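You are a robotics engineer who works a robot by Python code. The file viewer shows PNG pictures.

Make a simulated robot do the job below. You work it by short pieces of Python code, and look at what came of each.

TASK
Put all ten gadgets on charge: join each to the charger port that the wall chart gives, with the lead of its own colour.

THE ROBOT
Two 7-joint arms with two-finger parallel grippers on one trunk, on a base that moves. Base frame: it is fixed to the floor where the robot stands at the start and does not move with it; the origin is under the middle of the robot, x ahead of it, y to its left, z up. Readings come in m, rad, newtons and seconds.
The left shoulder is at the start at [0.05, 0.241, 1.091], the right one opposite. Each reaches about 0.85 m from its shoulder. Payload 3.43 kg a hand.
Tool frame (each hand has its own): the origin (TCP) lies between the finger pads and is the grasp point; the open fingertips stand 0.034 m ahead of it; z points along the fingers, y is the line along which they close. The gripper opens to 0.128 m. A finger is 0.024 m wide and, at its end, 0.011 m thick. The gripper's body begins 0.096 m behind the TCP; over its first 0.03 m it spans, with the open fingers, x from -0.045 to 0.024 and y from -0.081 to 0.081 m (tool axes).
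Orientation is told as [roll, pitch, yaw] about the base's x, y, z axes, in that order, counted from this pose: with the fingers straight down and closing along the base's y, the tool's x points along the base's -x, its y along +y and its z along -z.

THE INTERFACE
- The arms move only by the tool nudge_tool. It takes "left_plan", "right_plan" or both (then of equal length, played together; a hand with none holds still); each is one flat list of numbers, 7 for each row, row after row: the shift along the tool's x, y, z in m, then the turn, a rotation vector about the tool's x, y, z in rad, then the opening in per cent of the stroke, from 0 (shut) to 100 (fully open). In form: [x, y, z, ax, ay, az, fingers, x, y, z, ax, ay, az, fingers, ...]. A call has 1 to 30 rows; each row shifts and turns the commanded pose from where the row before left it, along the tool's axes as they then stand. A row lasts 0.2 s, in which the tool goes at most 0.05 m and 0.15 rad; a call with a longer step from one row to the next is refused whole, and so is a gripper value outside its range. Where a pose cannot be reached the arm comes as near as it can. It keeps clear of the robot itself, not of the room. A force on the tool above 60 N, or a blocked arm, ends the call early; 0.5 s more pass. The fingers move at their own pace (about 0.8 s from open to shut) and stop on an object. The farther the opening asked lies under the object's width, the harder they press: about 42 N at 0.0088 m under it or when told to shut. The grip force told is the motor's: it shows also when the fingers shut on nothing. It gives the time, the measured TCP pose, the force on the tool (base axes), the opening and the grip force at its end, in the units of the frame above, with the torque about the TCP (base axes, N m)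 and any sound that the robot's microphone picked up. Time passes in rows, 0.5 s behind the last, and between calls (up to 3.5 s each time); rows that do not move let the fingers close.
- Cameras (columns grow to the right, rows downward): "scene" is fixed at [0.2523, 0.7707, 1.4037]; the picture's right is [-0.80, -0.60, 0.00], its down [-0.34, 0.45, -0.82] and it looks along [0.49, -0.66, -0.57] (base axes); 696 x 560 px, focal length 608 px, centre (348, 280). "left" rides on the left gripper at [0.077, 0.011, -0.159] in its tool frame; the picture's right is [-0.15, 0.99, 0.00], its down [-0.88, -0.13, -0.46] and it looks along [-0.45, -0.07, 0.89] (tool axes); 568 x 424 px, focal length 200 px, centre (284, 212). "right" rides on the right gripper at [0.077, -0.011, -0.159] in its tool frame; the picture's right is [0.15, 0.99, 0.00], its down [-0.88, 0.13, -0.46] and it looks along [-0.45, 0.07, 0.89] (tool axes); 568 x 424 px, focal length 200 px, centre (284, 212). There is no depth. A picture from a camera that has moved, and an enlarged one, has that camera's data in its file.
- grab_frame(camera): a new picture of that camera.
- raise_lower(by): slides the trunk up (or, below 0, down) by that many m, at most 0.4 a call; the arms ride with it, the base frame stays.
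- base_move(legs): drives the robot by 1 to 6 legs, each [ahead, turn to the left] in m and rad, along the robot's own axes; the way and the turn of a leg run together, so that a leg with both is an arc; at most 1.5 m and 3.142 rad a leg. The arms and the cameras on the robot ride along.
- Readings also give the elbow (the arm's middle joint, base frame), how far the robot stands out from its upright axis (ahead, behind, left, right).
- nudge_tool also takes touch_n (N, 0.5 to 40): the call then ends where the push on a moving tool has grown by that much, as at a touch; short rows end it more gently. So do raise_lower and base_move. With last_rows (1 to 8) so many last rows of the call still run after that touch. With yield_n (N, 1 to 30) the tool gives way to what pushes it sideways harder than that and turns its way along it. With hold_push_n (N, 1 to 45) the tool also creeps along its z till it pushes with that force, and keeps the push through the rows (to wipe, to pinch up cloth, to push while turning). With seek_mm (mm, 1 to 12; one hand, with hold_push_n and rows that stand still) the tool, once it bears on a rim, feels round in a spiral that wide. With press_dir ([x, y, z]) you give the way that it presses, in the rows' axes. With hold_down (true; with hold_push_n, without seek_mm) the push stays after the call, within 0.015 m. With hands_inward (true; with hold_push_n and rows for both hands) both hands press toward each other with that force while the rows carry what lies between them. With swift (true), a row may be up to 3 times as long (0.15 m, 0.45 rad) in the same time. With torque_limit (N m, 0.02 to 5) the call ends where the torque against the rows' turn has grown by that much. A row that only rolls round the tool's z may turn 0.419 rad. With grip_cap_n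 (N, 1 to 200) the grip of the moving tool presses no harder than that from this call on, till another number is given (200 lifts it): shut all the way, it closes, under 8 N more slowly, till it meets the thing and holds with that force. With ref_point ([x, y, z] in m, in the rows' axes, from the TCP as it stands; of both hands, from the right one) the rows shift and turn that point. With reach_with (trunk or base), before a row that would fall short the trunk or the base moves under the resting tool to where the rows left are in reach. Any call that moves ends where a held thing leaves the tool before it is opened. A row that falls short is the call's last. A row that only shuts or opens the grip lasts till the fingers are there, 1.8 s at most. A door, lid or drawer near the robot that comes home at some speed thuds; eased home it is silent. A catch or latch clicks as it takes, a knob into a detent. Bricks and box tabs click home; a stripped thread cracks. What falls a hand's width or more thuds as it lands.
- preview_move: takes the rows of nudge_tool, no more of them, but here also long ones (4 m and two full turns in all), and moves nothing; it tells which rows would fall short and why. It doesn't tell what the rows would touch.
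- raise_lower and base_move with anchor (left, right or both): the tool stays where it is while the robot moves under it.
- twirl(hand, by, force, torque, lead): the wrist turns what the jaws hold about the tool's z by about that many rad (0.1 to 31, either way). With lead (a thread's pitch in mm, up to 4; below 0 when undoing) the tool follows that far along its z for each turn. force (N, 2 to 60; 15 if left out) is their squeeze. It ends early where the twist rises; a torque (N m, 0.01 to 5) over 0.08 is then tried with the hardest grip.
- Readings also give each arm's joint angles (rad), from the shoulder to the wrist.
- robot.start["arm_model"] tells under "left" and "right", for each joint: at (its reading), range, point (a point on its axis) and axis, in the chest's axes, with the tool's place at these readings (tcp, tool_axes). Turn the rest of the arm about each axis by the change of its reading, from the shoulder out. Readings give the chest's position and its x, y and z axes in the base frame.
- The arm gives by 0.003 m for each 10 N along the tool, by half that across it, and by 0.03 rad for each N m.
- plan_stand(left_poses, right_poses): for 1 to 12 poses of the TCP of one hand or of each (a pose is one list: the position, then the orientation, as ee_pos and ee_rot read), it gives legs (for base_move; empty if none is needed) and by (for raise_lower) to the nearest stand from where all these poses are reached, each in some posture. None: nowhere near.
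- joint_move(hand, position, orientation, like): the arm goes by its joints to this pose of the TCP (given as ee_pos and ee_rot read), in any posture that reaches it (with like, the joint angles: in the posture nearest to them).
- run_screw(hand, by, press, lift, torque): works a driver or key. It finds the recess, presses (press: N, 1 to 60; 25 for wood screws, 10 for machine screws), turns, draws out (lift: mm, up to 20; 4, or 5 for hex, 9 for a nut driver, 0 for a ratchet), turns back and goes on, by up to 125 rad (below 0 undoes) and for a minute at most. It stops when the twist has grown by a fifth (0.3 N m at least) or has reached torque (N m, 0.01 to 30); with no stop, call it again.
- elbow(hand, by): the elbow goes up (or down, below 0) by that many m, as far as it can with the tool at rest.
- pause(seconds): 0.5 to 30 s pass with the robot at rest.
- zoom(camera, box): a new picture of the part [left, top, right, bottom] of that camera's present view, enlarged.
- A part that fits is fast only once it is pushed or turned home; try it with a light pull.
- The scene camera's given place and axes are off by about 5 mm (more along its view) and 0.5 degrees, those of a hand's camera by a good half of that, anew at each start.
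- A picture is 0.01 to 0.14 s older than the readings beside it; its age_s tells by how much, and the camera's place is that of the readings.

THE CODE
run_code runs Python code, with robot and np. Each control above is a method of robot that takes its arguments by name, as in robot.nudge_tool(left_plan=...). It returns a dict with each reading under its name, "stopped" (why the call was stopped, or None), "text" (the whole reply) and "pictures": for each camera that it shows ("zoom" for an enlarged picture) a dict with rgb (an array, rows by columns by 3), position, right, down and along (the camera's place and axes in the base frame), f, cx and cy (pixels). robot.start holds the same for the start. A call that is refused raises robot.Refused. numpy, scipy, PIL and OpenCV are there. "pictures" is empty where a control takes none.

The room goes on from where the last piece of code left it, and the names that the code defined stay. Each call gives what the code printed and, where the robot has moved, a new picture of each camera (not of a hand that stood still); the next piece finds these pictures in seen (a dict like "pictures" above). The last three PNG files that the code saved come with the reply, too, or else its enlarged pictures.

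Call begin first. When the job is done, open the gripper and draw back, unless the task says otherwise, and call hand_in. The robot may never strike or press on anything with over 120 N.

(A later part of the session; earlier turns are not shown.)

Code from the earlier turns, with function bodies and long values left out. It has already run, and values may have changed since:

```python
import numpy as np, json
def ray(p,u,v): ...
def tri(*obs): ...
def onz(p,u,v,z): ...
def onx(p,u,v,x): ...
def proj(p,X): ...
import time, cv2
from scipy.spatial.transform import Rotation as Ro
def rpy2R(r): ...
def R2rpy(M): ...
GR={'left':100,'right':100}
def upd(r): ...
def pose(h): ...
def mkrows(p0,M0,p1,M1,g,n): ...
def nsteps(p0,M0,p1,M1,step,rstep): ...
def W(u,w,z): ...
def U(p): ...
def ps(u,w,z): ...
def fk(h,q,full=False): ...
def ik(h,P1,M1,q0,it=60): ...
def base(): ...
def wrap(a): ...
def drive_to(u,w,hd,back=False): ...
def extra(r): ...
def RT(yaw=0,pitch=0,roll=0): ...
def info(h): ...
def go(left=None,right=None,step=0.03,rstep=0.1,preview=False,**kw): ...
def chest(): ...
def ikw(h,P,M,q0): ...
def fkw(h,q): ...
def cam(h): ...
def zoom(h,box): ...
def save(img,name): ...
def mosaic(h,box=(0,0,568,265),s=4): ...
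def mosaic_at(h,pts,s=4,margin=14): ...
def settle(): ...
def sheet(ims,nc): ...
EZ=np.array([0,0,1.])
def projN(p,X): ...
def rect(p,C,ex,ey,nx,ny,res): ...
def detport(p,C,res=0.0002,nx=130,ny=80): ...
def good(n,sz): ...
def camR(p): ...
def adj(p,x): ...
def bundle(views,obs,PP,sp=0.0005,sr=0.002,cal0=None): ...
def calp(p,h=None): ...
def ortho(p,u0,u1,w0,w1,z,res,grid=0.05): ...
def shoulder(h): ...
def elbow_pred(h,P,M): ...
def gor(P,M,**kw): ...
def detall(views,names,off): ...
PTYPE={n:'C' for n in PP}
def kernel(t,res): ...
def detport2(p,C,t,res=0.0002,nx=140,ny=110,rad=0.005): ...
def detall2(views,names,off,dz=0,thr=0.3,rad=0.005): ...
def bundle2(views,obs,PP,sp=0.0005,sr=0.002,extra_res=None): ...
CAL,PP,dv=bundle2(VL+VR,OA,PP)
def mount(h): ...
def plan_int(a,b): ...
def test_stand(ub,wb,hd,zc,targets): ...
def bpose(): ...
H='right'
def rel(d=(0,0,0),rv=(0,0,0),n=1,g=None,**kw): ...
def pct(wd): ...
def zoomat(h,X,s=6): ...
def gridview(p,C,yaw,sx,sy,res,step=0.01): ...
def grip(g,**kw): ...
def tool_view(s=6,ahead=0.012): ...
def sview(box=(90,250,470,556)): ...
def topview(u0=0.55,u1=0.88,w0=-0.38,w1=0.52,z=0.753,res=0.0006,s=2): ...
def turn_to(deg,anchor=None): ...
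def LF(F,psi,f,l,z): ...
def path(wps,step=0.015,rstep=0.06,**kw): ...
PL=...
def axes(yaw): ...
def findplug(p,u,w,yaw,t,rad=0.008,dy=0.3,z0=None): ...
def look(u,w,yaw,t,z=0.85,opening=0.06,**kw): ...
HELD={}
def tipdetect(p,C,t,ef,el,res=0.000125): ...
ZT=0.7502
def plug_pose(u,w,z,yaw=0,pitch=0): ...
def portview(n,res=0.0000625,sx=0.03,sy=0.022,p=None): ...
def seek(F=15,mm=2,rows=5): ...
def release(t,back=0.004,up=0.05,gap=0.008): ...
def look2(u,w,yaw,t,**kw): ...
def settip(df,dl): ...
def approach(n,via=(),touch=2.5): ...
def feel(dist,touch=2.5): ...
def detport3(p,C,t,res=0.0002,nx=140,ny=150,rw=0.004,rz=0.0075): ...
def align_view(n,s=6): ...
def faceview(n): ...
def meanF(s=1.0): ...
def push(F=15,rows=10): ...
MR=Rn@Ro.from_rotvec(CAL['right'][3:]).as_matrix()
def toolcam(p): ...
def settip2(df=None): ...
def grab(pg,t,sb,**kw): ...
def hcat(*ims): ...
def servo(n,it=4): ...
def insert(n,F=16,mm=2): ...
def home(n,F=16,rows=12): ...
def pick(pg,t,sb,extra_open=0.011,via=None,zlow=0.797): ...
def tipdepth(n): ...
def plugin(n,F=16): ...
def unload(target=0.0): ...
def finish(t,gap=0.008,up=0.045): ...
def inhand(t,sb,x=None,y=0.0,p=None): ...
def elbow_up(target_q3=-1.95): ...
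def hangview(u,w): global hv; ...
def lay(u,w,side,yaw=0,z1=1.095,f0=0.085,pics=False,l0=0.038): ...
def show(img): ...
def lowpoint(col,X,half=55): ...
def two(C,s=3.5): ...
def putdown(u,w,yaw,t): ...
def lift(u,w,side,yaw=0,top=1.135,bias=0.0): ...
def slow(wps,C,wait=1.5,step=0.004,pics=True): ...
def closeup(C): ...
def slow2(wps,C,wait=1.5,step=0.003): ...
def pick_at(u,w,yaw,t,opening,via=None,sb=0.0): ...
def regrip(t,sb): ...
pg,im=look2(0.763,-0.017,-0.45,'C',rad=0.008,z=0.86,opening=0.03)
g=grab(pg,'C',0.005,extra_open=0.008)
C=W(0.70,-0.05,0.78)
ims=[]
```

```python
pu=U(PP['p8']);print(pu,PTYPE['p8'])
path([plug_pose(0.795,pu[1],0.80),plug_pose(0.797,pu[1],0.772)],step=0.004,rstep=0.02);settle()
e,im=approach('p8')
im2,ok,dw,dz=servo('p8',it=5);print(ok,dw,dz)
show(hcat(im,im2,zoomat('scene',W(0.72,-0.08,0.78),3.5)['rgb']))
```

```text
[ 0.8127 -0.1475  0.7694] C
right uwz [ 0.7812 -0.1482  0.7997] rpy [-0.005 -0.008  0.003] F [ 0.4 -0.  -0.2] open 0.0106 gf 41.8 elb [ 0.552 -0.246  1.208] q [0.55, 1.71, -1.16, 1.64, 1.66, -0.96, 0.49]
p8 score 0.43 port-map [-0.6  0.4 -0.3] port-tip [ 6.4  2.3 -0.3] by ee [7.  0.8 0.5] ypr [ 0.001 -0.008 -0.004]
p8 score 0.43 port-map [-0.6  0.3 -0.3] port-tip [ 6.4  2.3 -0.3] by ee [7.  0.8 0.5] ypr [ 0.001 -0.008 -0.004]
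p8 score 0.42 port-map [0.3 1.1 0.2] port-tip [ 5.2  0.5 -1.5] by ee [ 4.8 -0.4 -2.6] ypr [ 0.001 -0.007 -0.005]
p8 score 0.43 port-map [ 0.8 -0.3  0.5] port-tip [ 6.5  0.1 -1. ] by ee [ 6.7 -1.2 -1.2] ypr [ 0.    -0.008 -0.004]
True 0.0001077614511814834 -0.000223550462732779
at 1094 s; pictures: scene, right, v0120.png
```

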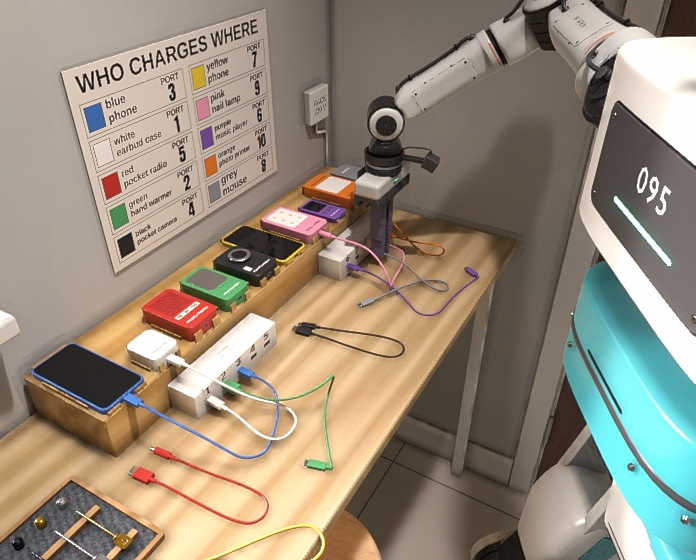

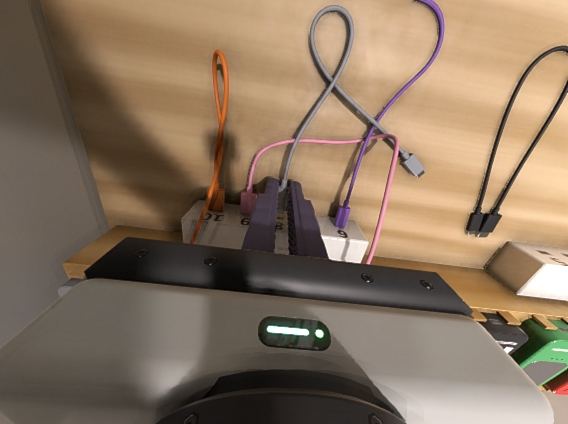

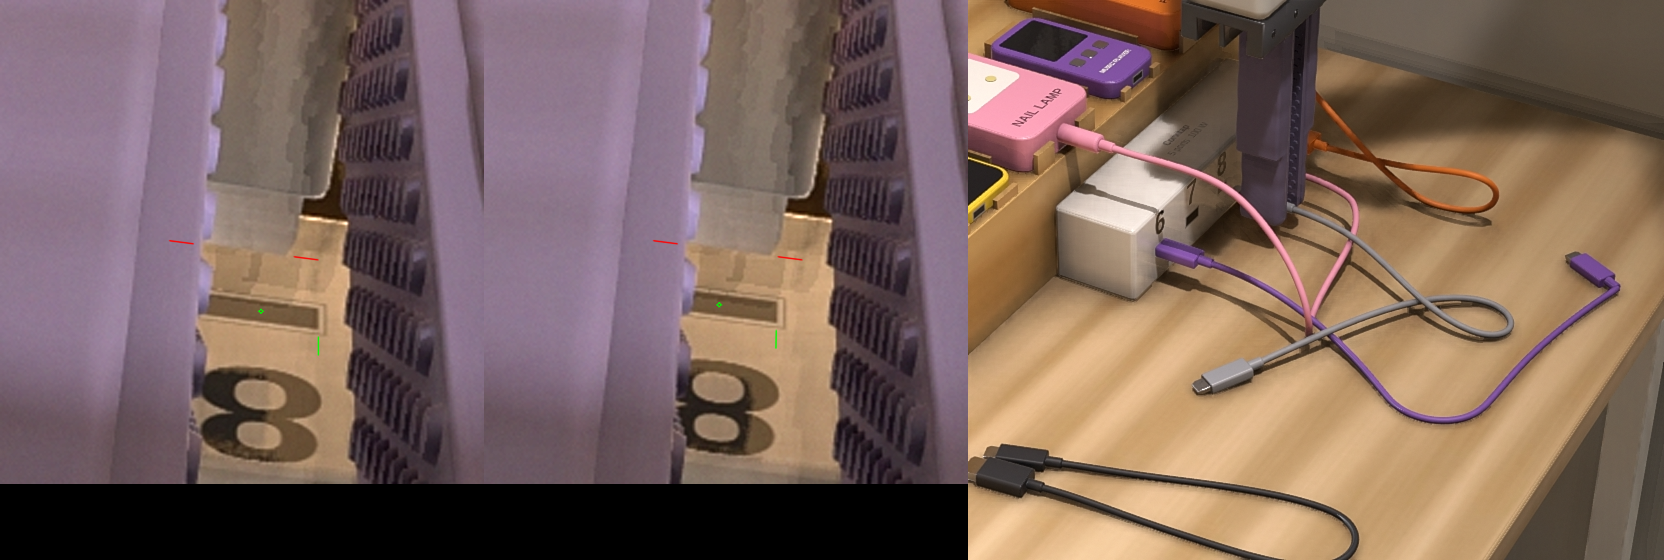

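```python
snap,a=plugin('p8');print(snap)
show(hcat(a,zoomat(H,W(0.725,-0.11,0.765),4)['rgb'],zoomat('scene',W(0.72,-0.10,0.77),6)['rgb']))
```

```text
advance [ 9.  -1.3  1.2] tip-port [ 1.8 -0.1  1.9] clock 1096.1 snap False
right uwz [ 0.7905 -0.1475  0.8026] rpy [-0.005  0.009  0.004] F [-7.5  0.9  1.5] open 0.0106 gf 42.2 elb [ 0.556 -0.244  1.198] q [0.56, 1.67, -1.13, 1.59, 1.66, -1.01, 0.47]
  >> heard: snap
advance [ 5.2 -0.1 -1. ] tip-port [ 6.5 -0.2  0.6] clock 1098.7 snap True
right uwz [ 0.7957 -0.1476  0.8016] rpy [-0.006  0.024  0.003] F [-16.6   0.8   3.4] open 0.0106 gf 41.8 elb [ 0.562 -0.237  1.188] q [0.57, 1.64, -1.12, 1.54, 1.66, -1.05, 0.45]
True
at 1099 s; pictures: scene, right, v0121.png
```

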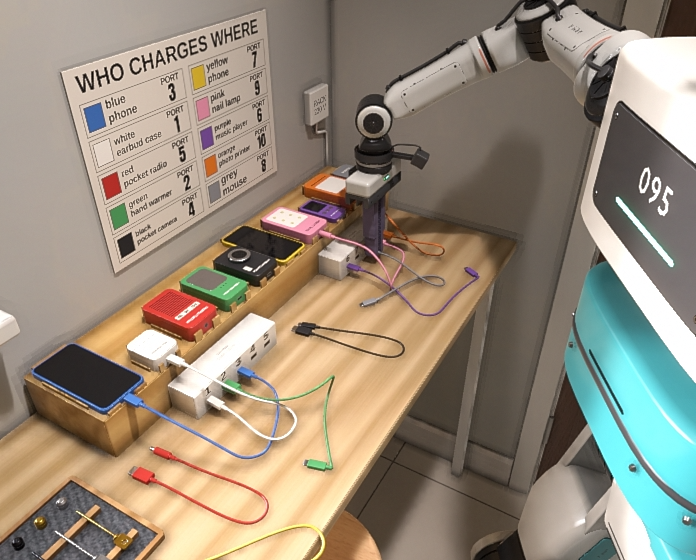

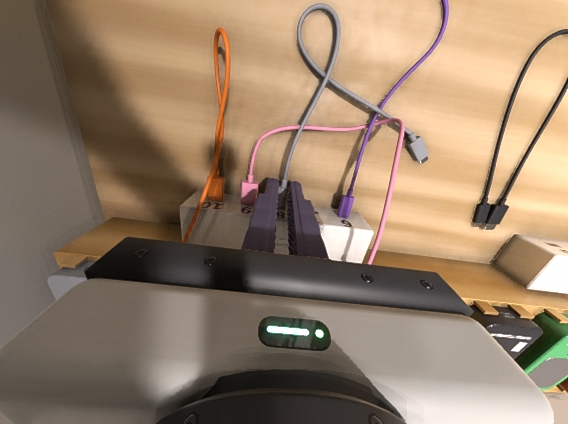

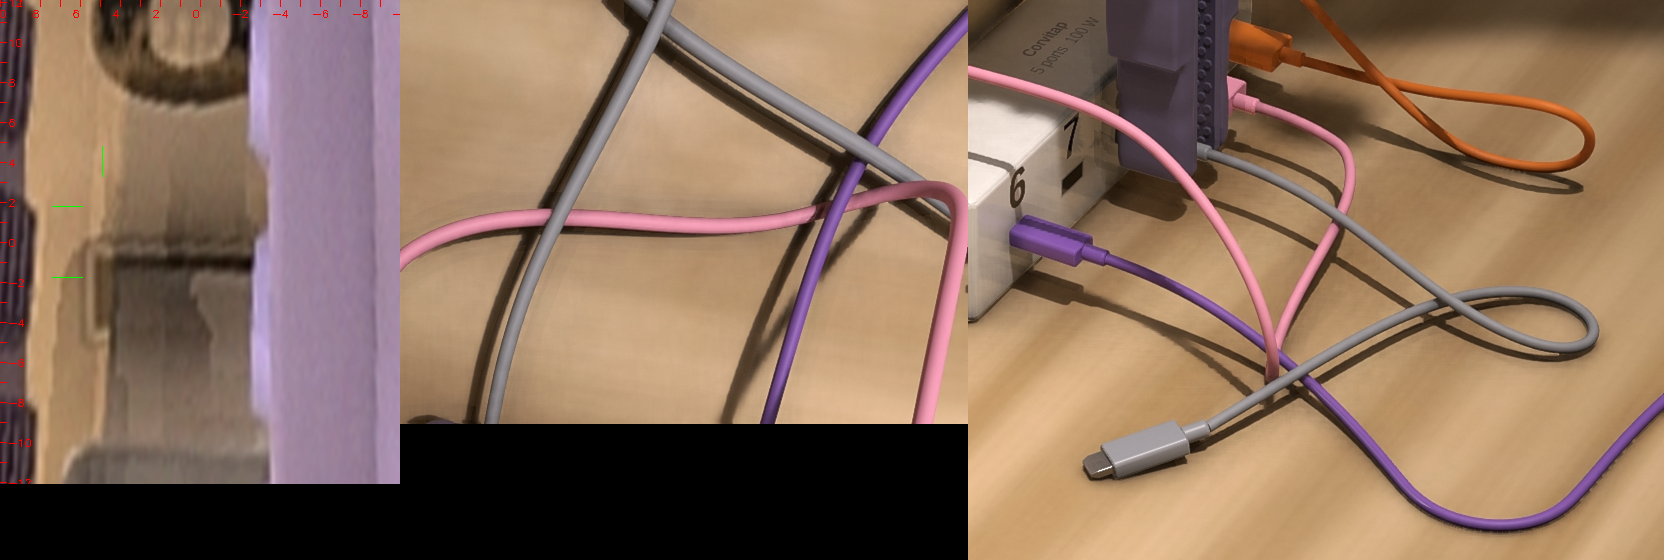

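```python
finish('C',gap=0.007,up=0.07)
path([(W(0.74,-0.06,0.92),RT(0.5))],step=0.02,rstep=0.1);upd(robot.pause(seconds=1.5));info(H)
show(hcat(ortho(calp(mosaic(H,(142,0,426,212),4),H),0.62,0.82,-0.16,0.12,ZT+0.004,0.00035),zoomat('scene',W(0.72,-0.05,0.77),5)['rgb']))
```

```text
pull test [ 3.6 -1.8 -1.1] moved mm [-0.1 -0.1 -0.1]
rest [ 0.2 -0.4  0.3]
right uwz [ 0.7381 -0.0587  0.9205] rpy [-0.006 -0.002  0.496] F [-1.1 -0.7  0. ] open 0.0187 gf 0.1 elb [ 0.529 -0.253  1.244] q [0.65, 1.84, -0.9, 2.04, 1.66, -1.26, 0.32]
at 1113 s; pictures: scene, right, v0122.png
```

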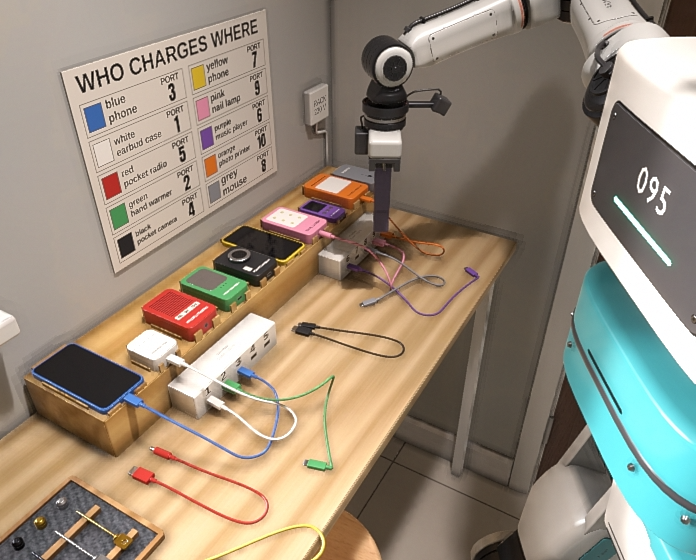

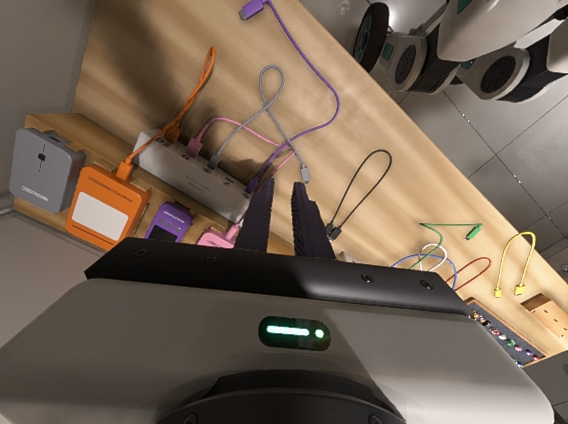

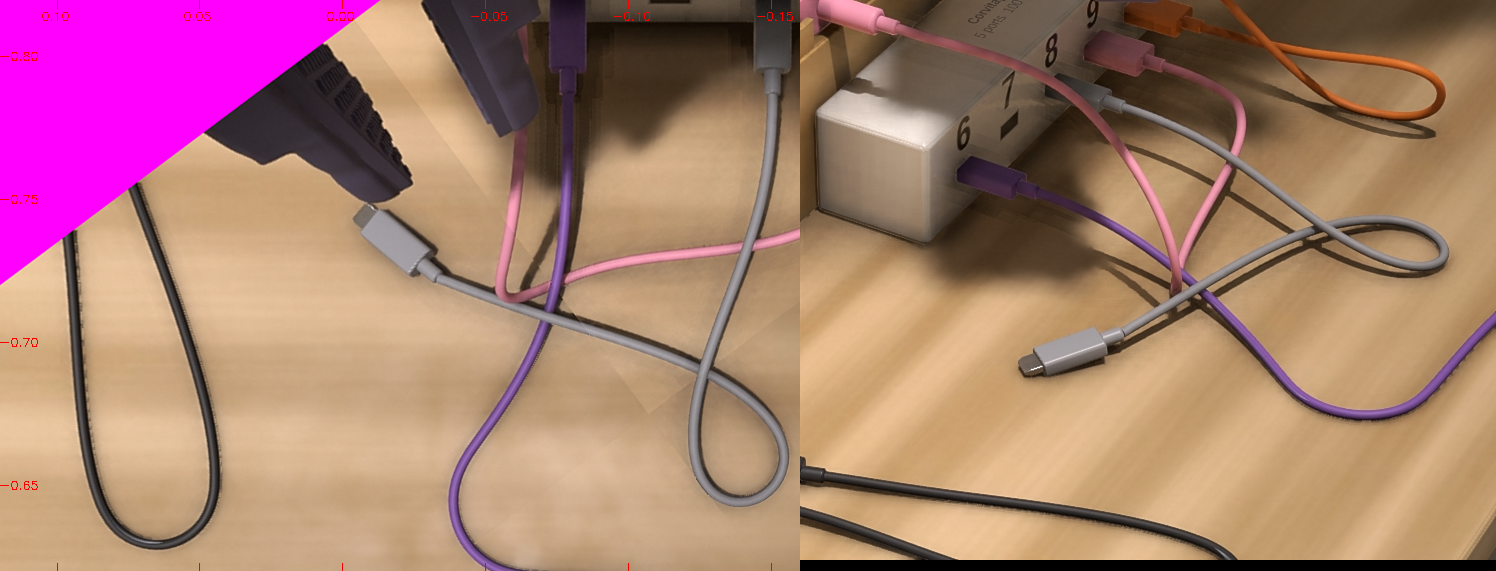

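```python
pg,im=look2(0.735,-0.0195,0.85,'C',rad=0.008,z=0.87,opening=0.03);info(H);show(hcat(im,zoomat('scene',W(0.73,-0.025,0.757),10)['rgb']))
```

```text
plug [ 0.735  -0.0175  0.88  ]
right uwz [ 0.7338 -0.0215  0.8701] rpy [0.005 0.003 0.853] F [-0.9  0.6 -0.3] open 0.0298 gf 0.0 elb [ 0.561 -0.243  1.203] q [0.58, 1.68, -0.92, 2.04, 1.51, -1.24, 0.11]
at 1114 s; pictures: scene, right, v0123.png
```

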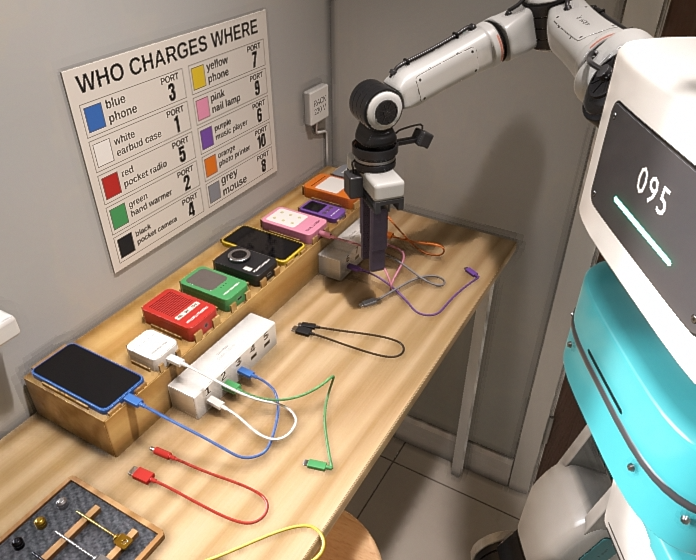

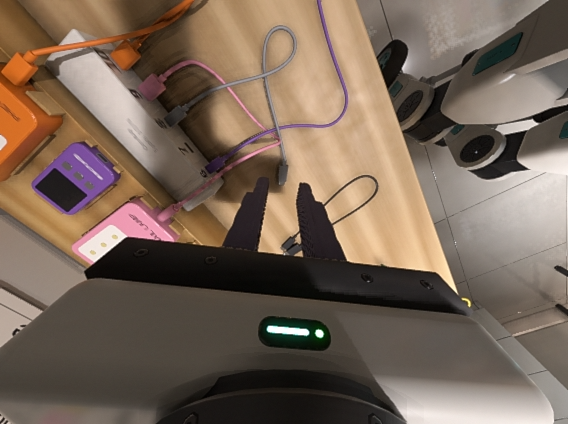

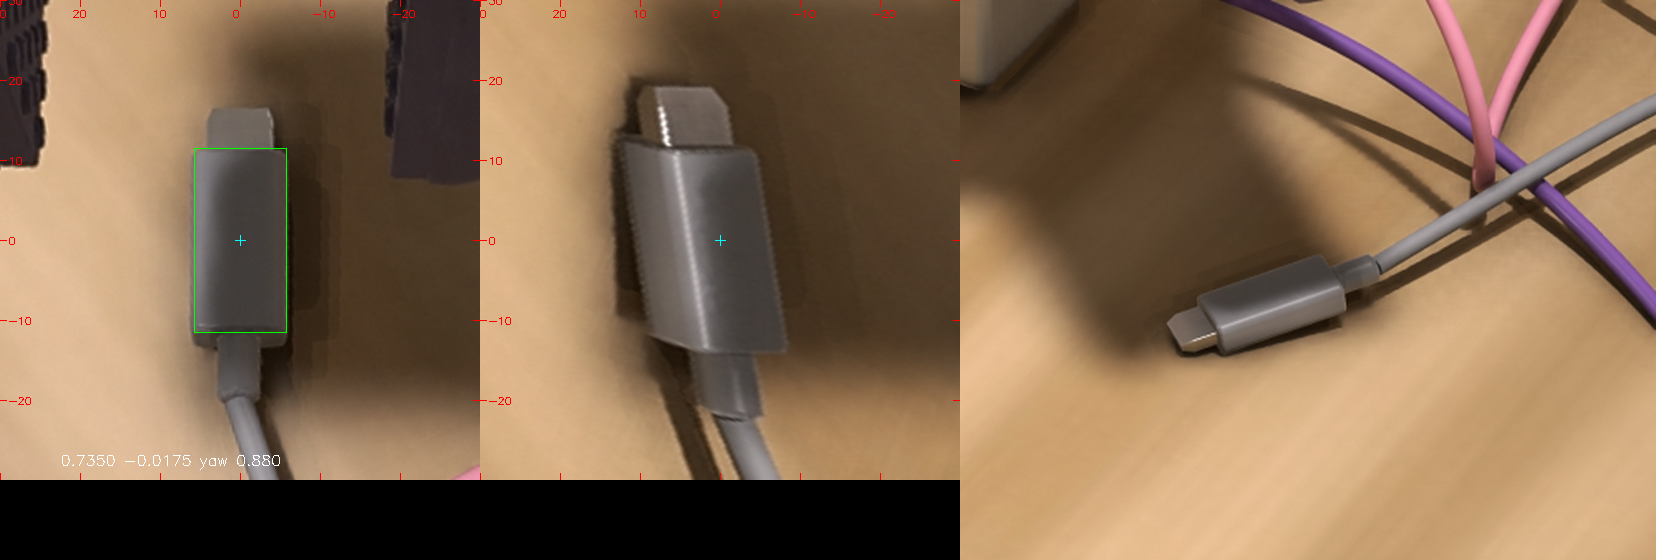

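```python
def grab_flat(pg,t,sb,extra_open=0.009,up=0.003,via=None):
    u,w,yaw=pg;d=PL[t];ef,el=axes(yaw);C=W(u,w,0)-ef*(sb+0.012-d['l']/2)
    GR[H]=pct(d['w']+extra_open)
    if via is None: path([(C+EZ*0.81,RT(yaw))],step=0.012)
    else: path([(C+W(a,b,z),RT(yaw)) for a,b,z in via],step=0.008,touch_n=6)
    path([(C+EZ*0.797,RT(yaw))],step=0.005);settle()
    P,M=pose(H);e=U(C+EZ*0.789-P);r=rel(e,n=4,touch_n=4)
    if not r['stopped']: r=rel((0,0,-0.009),n=9,touch_n=2.5)
    P,M=pose(H);z0=P[2];print('touch z',round(z0,4),r['stopped'] is not None)
    if z0>0.7866: print('HIGH TOUCH');return None
    rel((0,0,up+0.0005),n=2);settle()
    grip(0,grip_cap_n=4);settle();info(H);a=zoomat('scene',W(u,w,0.757),10)['rgb']
    rel((0,0,z0-pose(H)[0][2]-0.002),n=6,touch_n=12);settle();info(H);b=zoomat('scene',W(u,w,0.757),10)['rgb']
    grip(0,grip_cap_n=200);settle();info(H)
    p=tool_view();P,M=pose(H)
    ef=-M[:,0].copy();ef[2]=0;ef/=np.linalg.norm(ef);el=np.cross(EZ,ef)
    HELD.clear();HELD.update(t=t,p=p,P=P,M=M,ef=ef,el=el,sb=sb)
    show(hcat(a,b))
    return np.hstack([cv2.resize(p['rgb'],(643,480)),settip2()])
g=grab_flat(pg,'C',0.007)
if g is not None: show(g)
```

```text
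touch z 0.783 True
right uwz [ 0.7305 -0.0217  0.786 ] rpy [ 0.003 -0.009  0.88 ] F [-0.1  0.8  0.3] open 0.0117 gf 5.0 elb [ 0.571 -0.237  1.169] q [0.47, 1.56, -1.02, 1.95, 1.34, -1.06, 0.12]
right uwz [ 0.7303 -0.0232  0.7837] rpy [ 0.002 -0.008  0.882] F [-0.9  0.1  4.7] open 0.0117 gf 5.4 elb [ 0.574 -0.233  1.168] q [0.47, 1.56, -1.02, 1.95, 1.34, -1.06, 0.12]
right uwz [ 0.73   -0.0229  0.7837] rpy [-0.003 -0.011  0.879] F [-0.1 -0.9  4.7] open 0.0109 gf 40.1 elb [ 0.574 -0.234  1.167] q [0.47, 1.56, -1.02, 1.95, 1.33, -1.06, 0.13]
tip_t [-0.0224  0.      0.031 ]
at 1128 s; pictures: scene, right, v0124.png, v0125.png
```

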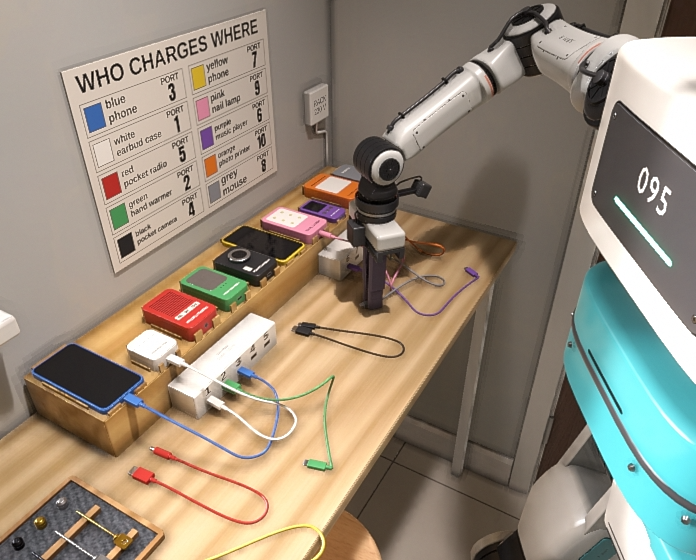

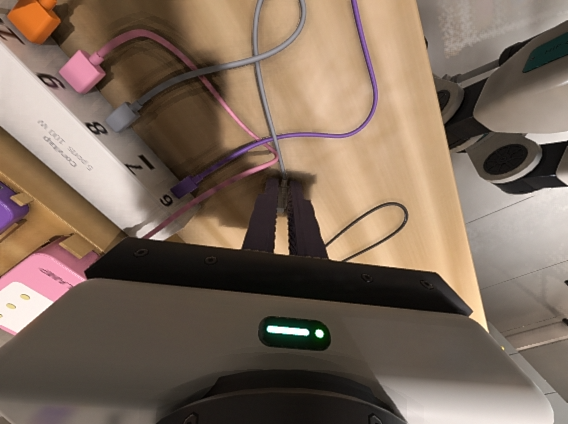

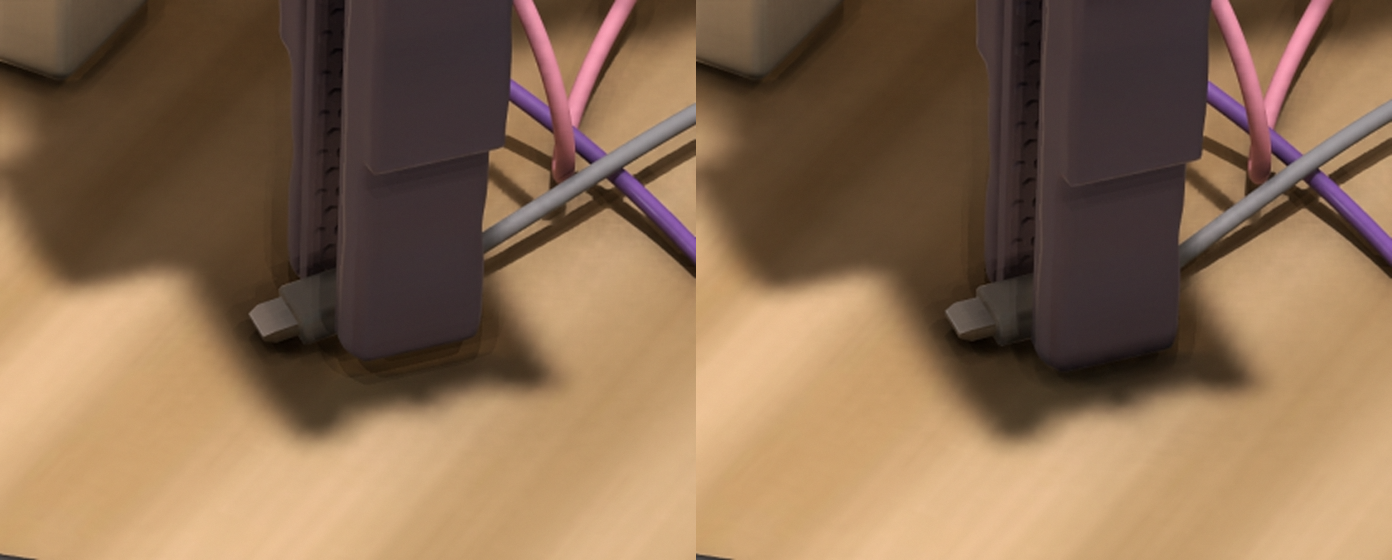

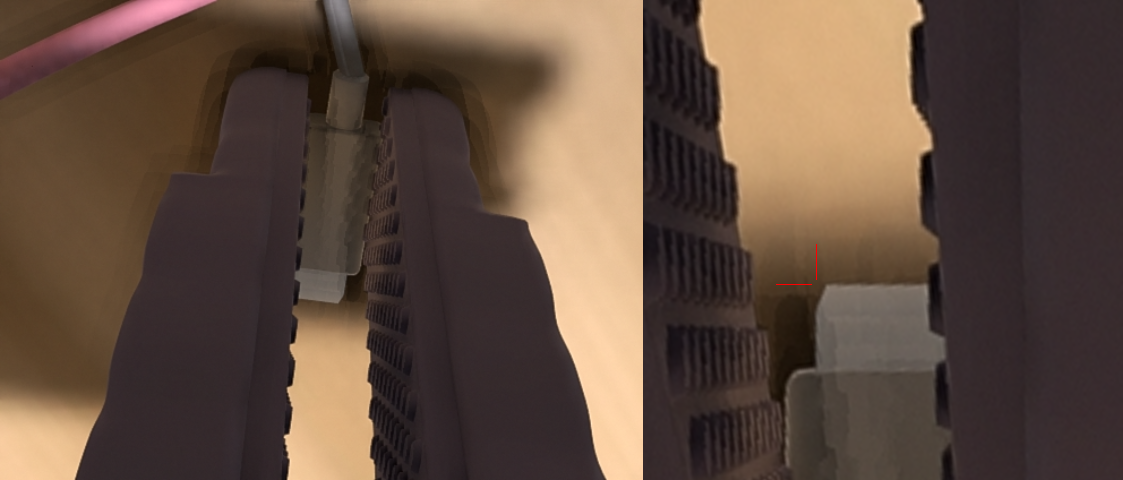

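```python
rel((0,0,0.0008));grip(pct(0.0175));settle()
ef,el=axes(0.88)
d=U(-ef*0.003)+np.array([0,0,0.0035]);rel(d,n=3);settle();info(H)
grip(0,grip_cap_n=4);settle();info(H);a=zoomat('scene',W(0.733,-0.02,0.757),10)['rgb']
rel((0,0,-0.0075),n=8,touch_n=12);settle();info(H);b=zoomat('scene',W(0.733,-0.02,0.757),10)['rgb']
grip(0,grip_cap_n=200);settle();rel((0,0,0.0008));settle();info(H)
def rehold(t,sb):
    p=tool_view();P,M=pose(H)
    ef=-M[:,0].copy();ef[2]=0;ef/=np.linalg.norm(ef);el=np.cross(EZ,ef)
    HELD.clear();HELD.update(t=t,p=p,P=P,M=M,ef=ef,el=el,sb=sb)
    return np.hstack([cv2.resize(p['rgb'],(643,480)),settip2()])
show(hcat(a,b));show(rehold('C',0.007))
```

```text
right uwz [ 0.7284 -0.0232  0.7869] rpy [-0.003 -0.011  0.879] F [ 0.   0.1 -0.4] open 0.0175 gf 0.1 elb [ 0.572 -0.236  1.169] q [0.47, 1.57, -1.02, 1.96, 1.34, -1.05, 0.13]
right uwz [ 0.7283 -0.0232  0.787 ] rpy [-0.001 -0.011  0.879] F [ 0.6  0.  -0.4] open 0.0116 gf 6.0 elb [ 0.572 -0.236  1.169] q [0.47, 1.57, -1.02, 1.96, 1.34, -1.05, 0.13]
right uwz [ 0.7282 -0.023   0.7836] rpy [-0.001 -0.012  0.879] F [-1.   0.3  9. ] open 0.0116 gf 5.8 elb [ 0.568 -0.234  1.17 ] q [0.46, 1.57, -1.02, 1.96, 1.34, -1.04, 0.13]
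right uwz [ 0.7284 -0.0233  0.7836] rpy [ 0.002 -0.009  0.877] F [-1.3  2.6  6.4] open 0.0107 gf 40.4 elb [ 0.572 -0.236  1.172] q [0.46, 1.57, -1.02, 1.96, 1.34, -1.04, 0.13]
tip_t [-0.0247  0.      0.031 ]
at 1137 s; pictures: scene, v0126.png, v0127.png
```

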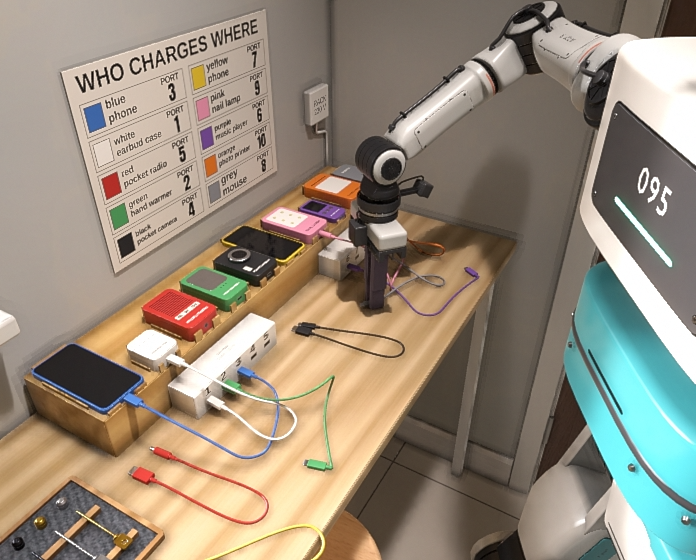

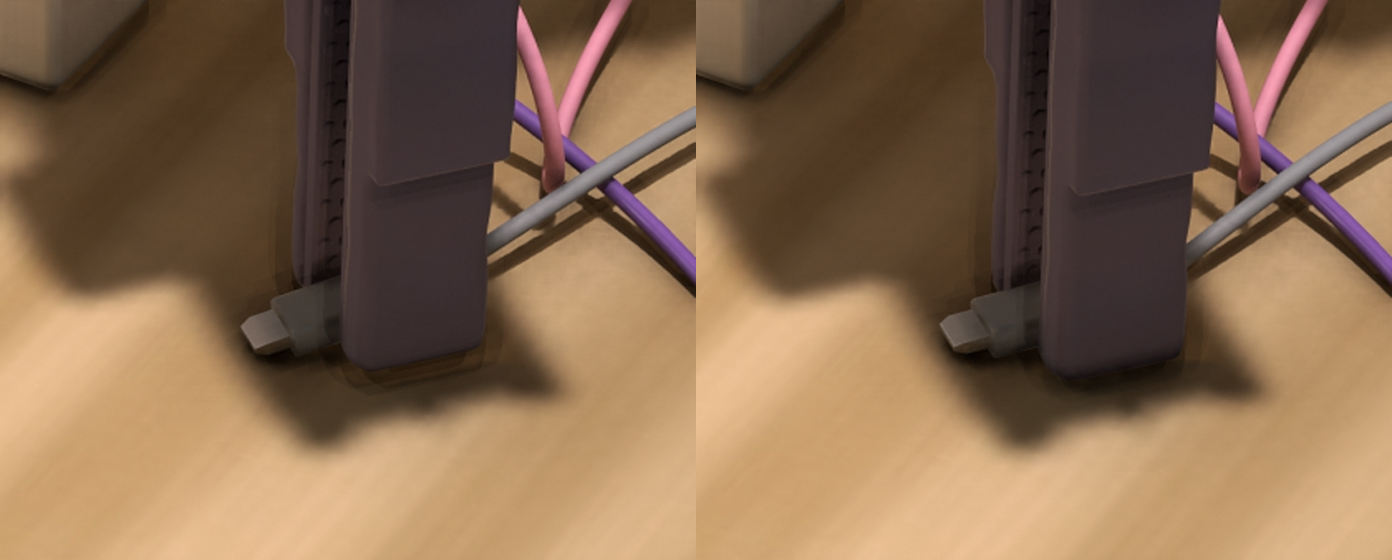

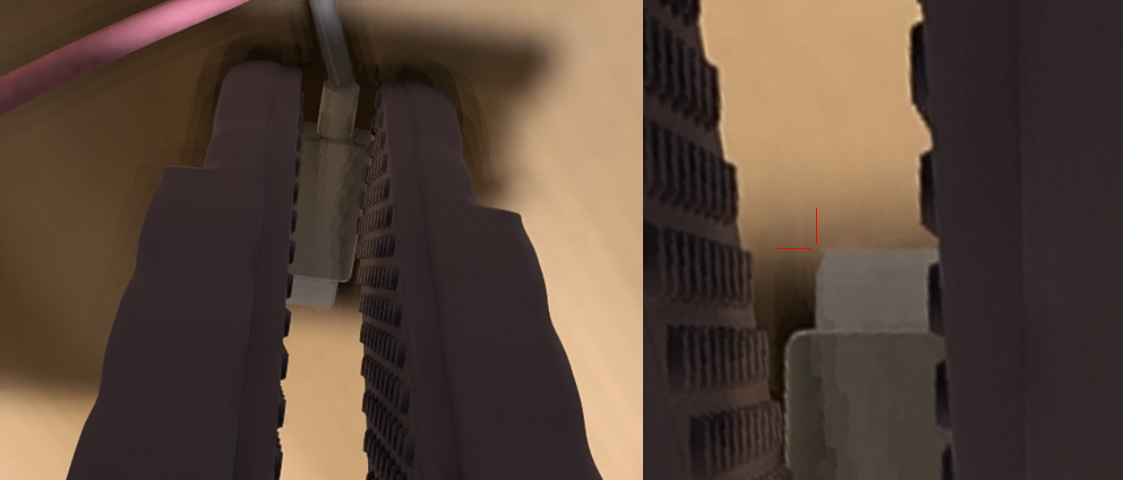

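```python
P,M=pose(H);X=P+M@np.array([-0.015,0,0.0278]);gv=gridview(zoomat('scene',X,10),X,0.878,0.03,0.03,0.00006,step=0.005)
C=W(0.72,-0.16,0.80);ims=[]
path([(W(0.728,-0.023,0.795),RT(0.88)),(W(0.70,-0.015,0.81),RT(0.8))],step=0.004)
for (u,w,z,yw) in [(0.71,-0.03,0.91,0.4),(0.765,-0.14,0.93,0),(0.79,-0.29,0.91,0)]:
    path([(W(u,w,z),RT(yw))],step=0.006,rstep=0.04);upd(robot.pause(seconds=1));info(H)
    ims.append(zoomat('scene',C,3)['rgb'])
show(gv);show(hcat(*ims))
```

```text
right uwz [ 0.7107 -0.029   0.9107] rpy [ 0.006 -0.002  0.393] F [0.6 0.5 0. ] open 0.0107 gf 40.4 elb [ 0.53  -0.255  1.244] q [0.59, 1.84, -0.87, 2.16, 1.62, -1.23, 0.56]
right uwz [ 0.7642 -0.1405  0.9281] rpy [-0.003 -0.006  0.007] F [-0.4  0.3  0. ] open 0.0107 gf 39.8 elb [ 0.506 -0.255  1.272] q [0.61, 1.96, -0.97, 1.83, 1.8, -1.18, 0.49]
right uwz [ 0.7895 -0.2911  0.9106] rpy [-0.003  0.002 -0.001] F [-0.4  0.1 -0.2] open 0.0107 gf 40.6 elb [ 0.513 -0.258  1.257] q [0.66, 1.91, -1.19, 1.33, 1.98, -1.17, -0.04]
at 1157 s; pictures: scene, right, v0128.png, v0129.png
```

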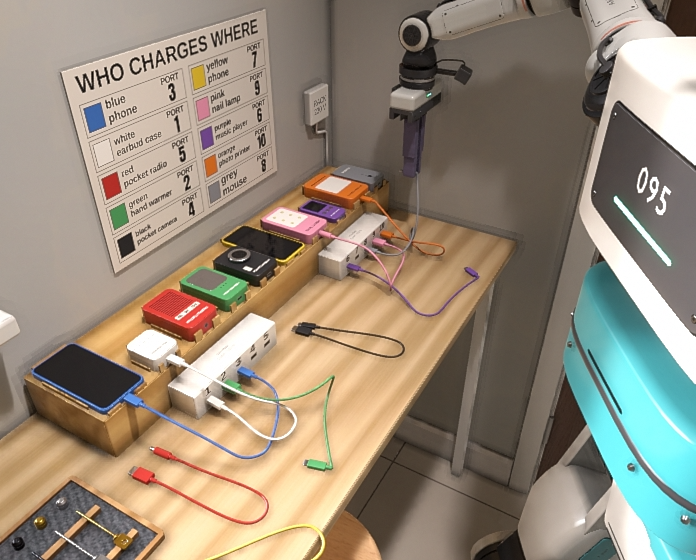

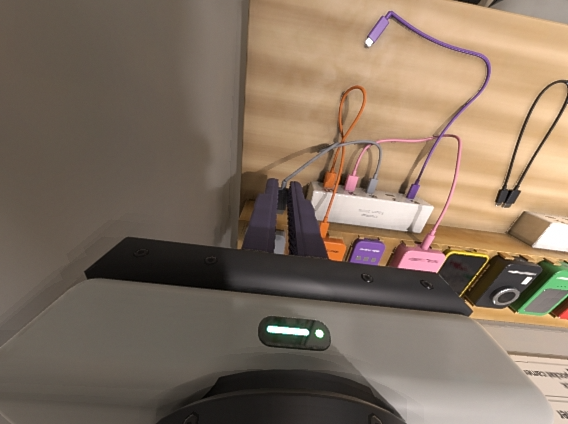

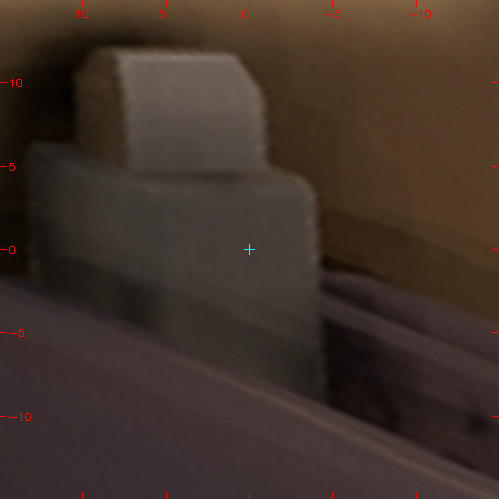

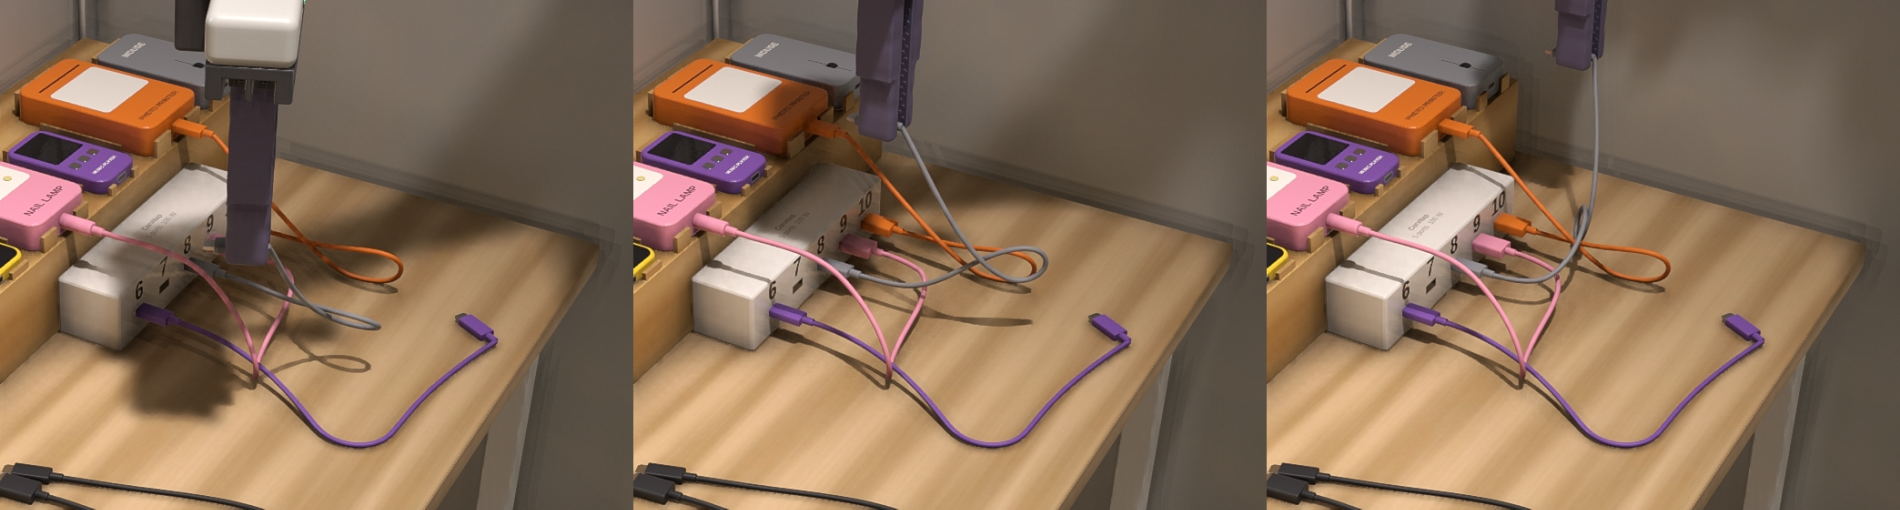

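```python
HELD['Mrel']=Ro.from_euler('y',-0.03).as_matrix()@HELD['Mrel'];HELD['ax_c']=MR.T@HELD['Mrel'].T
pu=U(PP['grey']);print(pu,PTYPE['grey'])
path([plug_pose(0.835,pu[1],0.85)],step=0.005);settle();info(H)
e,im=approach('grey')
im2,ok,dw,dz=servo('grey',it=5);print(ok,dw,dz)
show(hcat(im,im2,zoomat('scene',W(0.80,-0.25,0.81),4.5)['rgb']))
```

```text
[ 0.8668 -0.3039  0.8294] C
right uwz [ 0.8099 -0.3032  0.8802] rpy [ 0.004 -0.037  0.003] F [0.2 1.  0.2] open 0.0107 gf 39.9 elb [ 0.528 -0.255  1.232] q [0.66, 1.82, -1.24, 1.2, 2.0, -1.11, -0.12]
right uwz [ 0.8349 -0.3053  0.8592] rpy [ 0.006 -0.039  0.003] F [-0.2 -0.7  0.3] open 0.0107 gf 40.5 elb [ 0.552 -0.246  1.202] q [0.66, 1.7, -1.2, 1.05, 1.96, -1.14, -0.16]
grey score 0.44 port-map [-0.2  0.2 -0.1] port-tip [7.  2.8 0. ] by ee [6.  1.  0.3] ypr [ 0.003 -0.     0.004]
grey score 0.44 port-map [-0.2  0.1 -0.1] port-tip [7.  2.8 0. ] by ee [6.  1.  0.3] ypr [ 0.003 -0.     0.004]
grey score 0.43 port-map [-0.2  2.   0. ] port-tip [ 6.7  0.4 -0.4] by ee [ 5.7 -1.4 -0.4] ypr [ 0.004 -0.     0.002]
True 0.0003542875938348476 -7.095302491490175e-06
at 1163 s; pictures: scene, right, v0130.png
```

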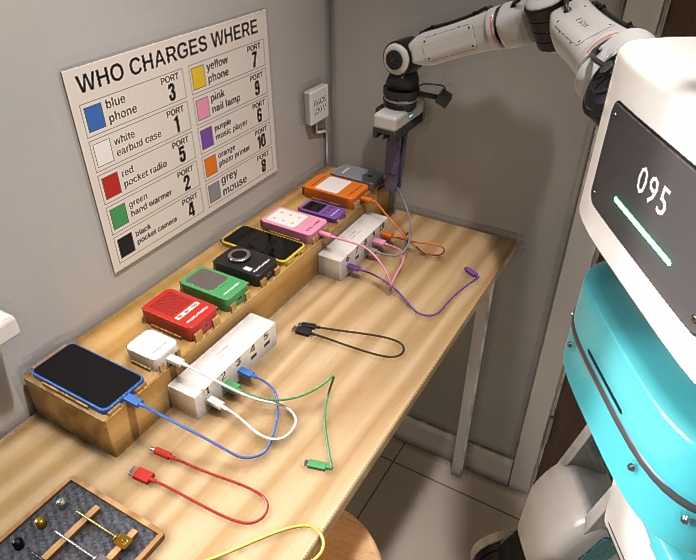

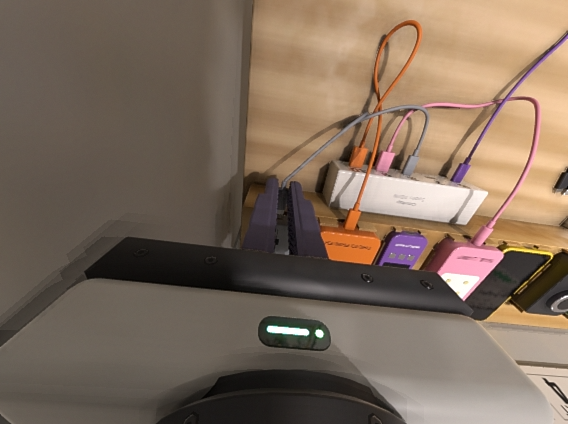

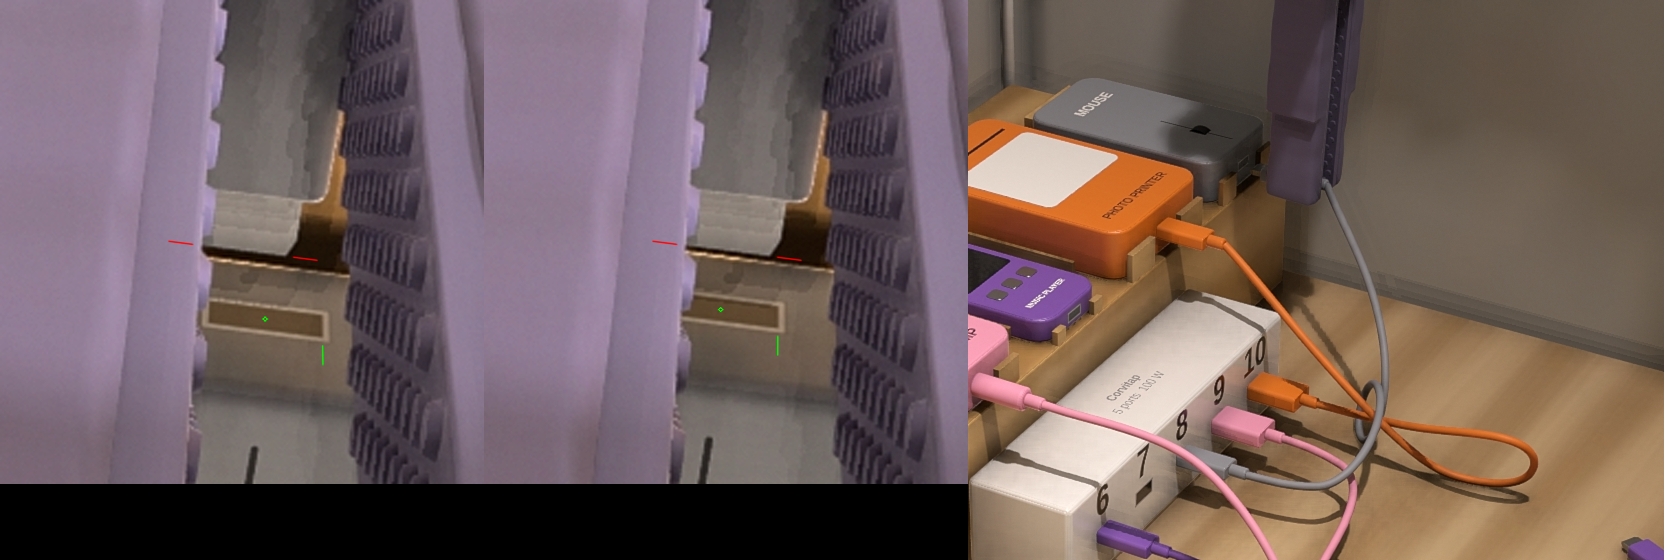

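```python
X=W(0.755,-0.21,0.785)
show(hcat(zoomat(H,X,5)['rgb'],zoomat('scene',X,10)['rgb']));print(meanF(0.6))
```

```text
[-0.0195  0.264  -0.12  ]
at 1163 s; pictures: scene, v0131.png
```

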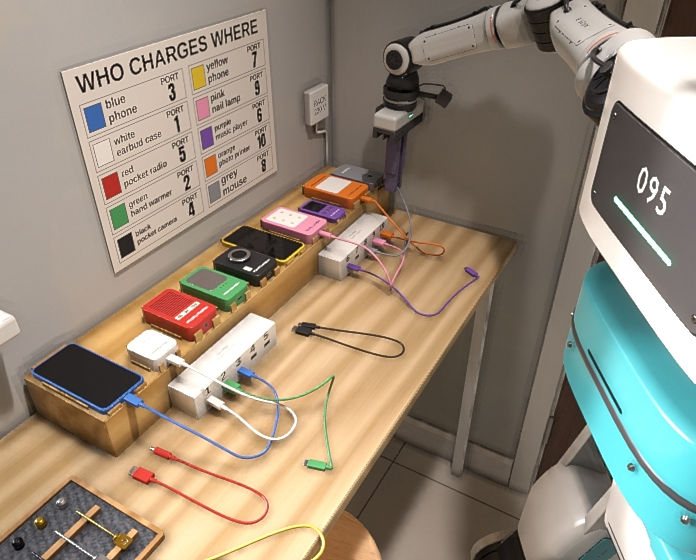

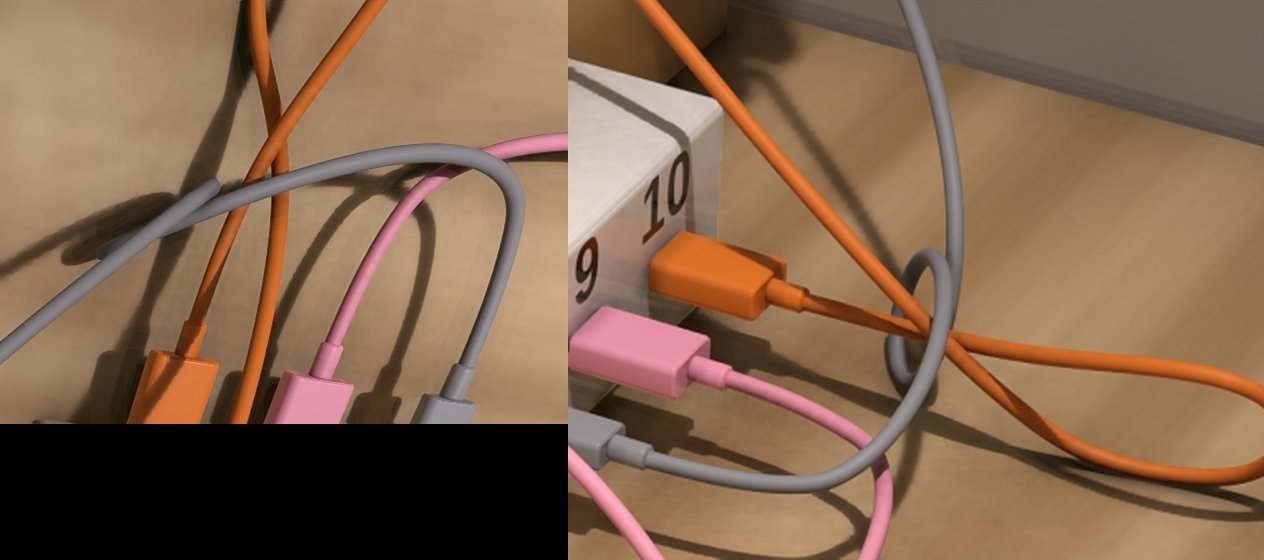

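```python
snap,a=plugin('grey');print(snap)
show(hcat(a,faceview('grey'),zoomat('scene',PP['grey'],8)['rgb']))
```

```text
advance [ 6.5 -0.2 -0.6] tip-port [ 0.7  1.3 -0.4] clock 1165.6 snap False
right uwz [ 0.8419 -0.303   0.8594] rpy [ 0.005 -0.028  0.005] F [-6.5  1.7  3. ] open 0.0107 gf 39.9 elb [ 0.557 -0.244  1.193] q [0.67, 1.66, -1.16, 0.99, 1.92, -1.19, -0.16]
  >> heard: snap
advance [ 5.5 -0.8  1.4] tip-port [5.7 0.5 0.6] clock 1168.3 snap True
right uwz [ 0.8474 -0.3038  0.8608] rpy [ 0.007 -0.012  0.006] F [-15.9   2.1   3.4] open 0.0107 gf 40.2 elb [ 0.566 -0.238  1.182] q [0.69, 1.61, -1.12, 0.92, 1.87, -1.24, -0.18]
True
at 1168 s; pictures: scene, right, v0132.png
```

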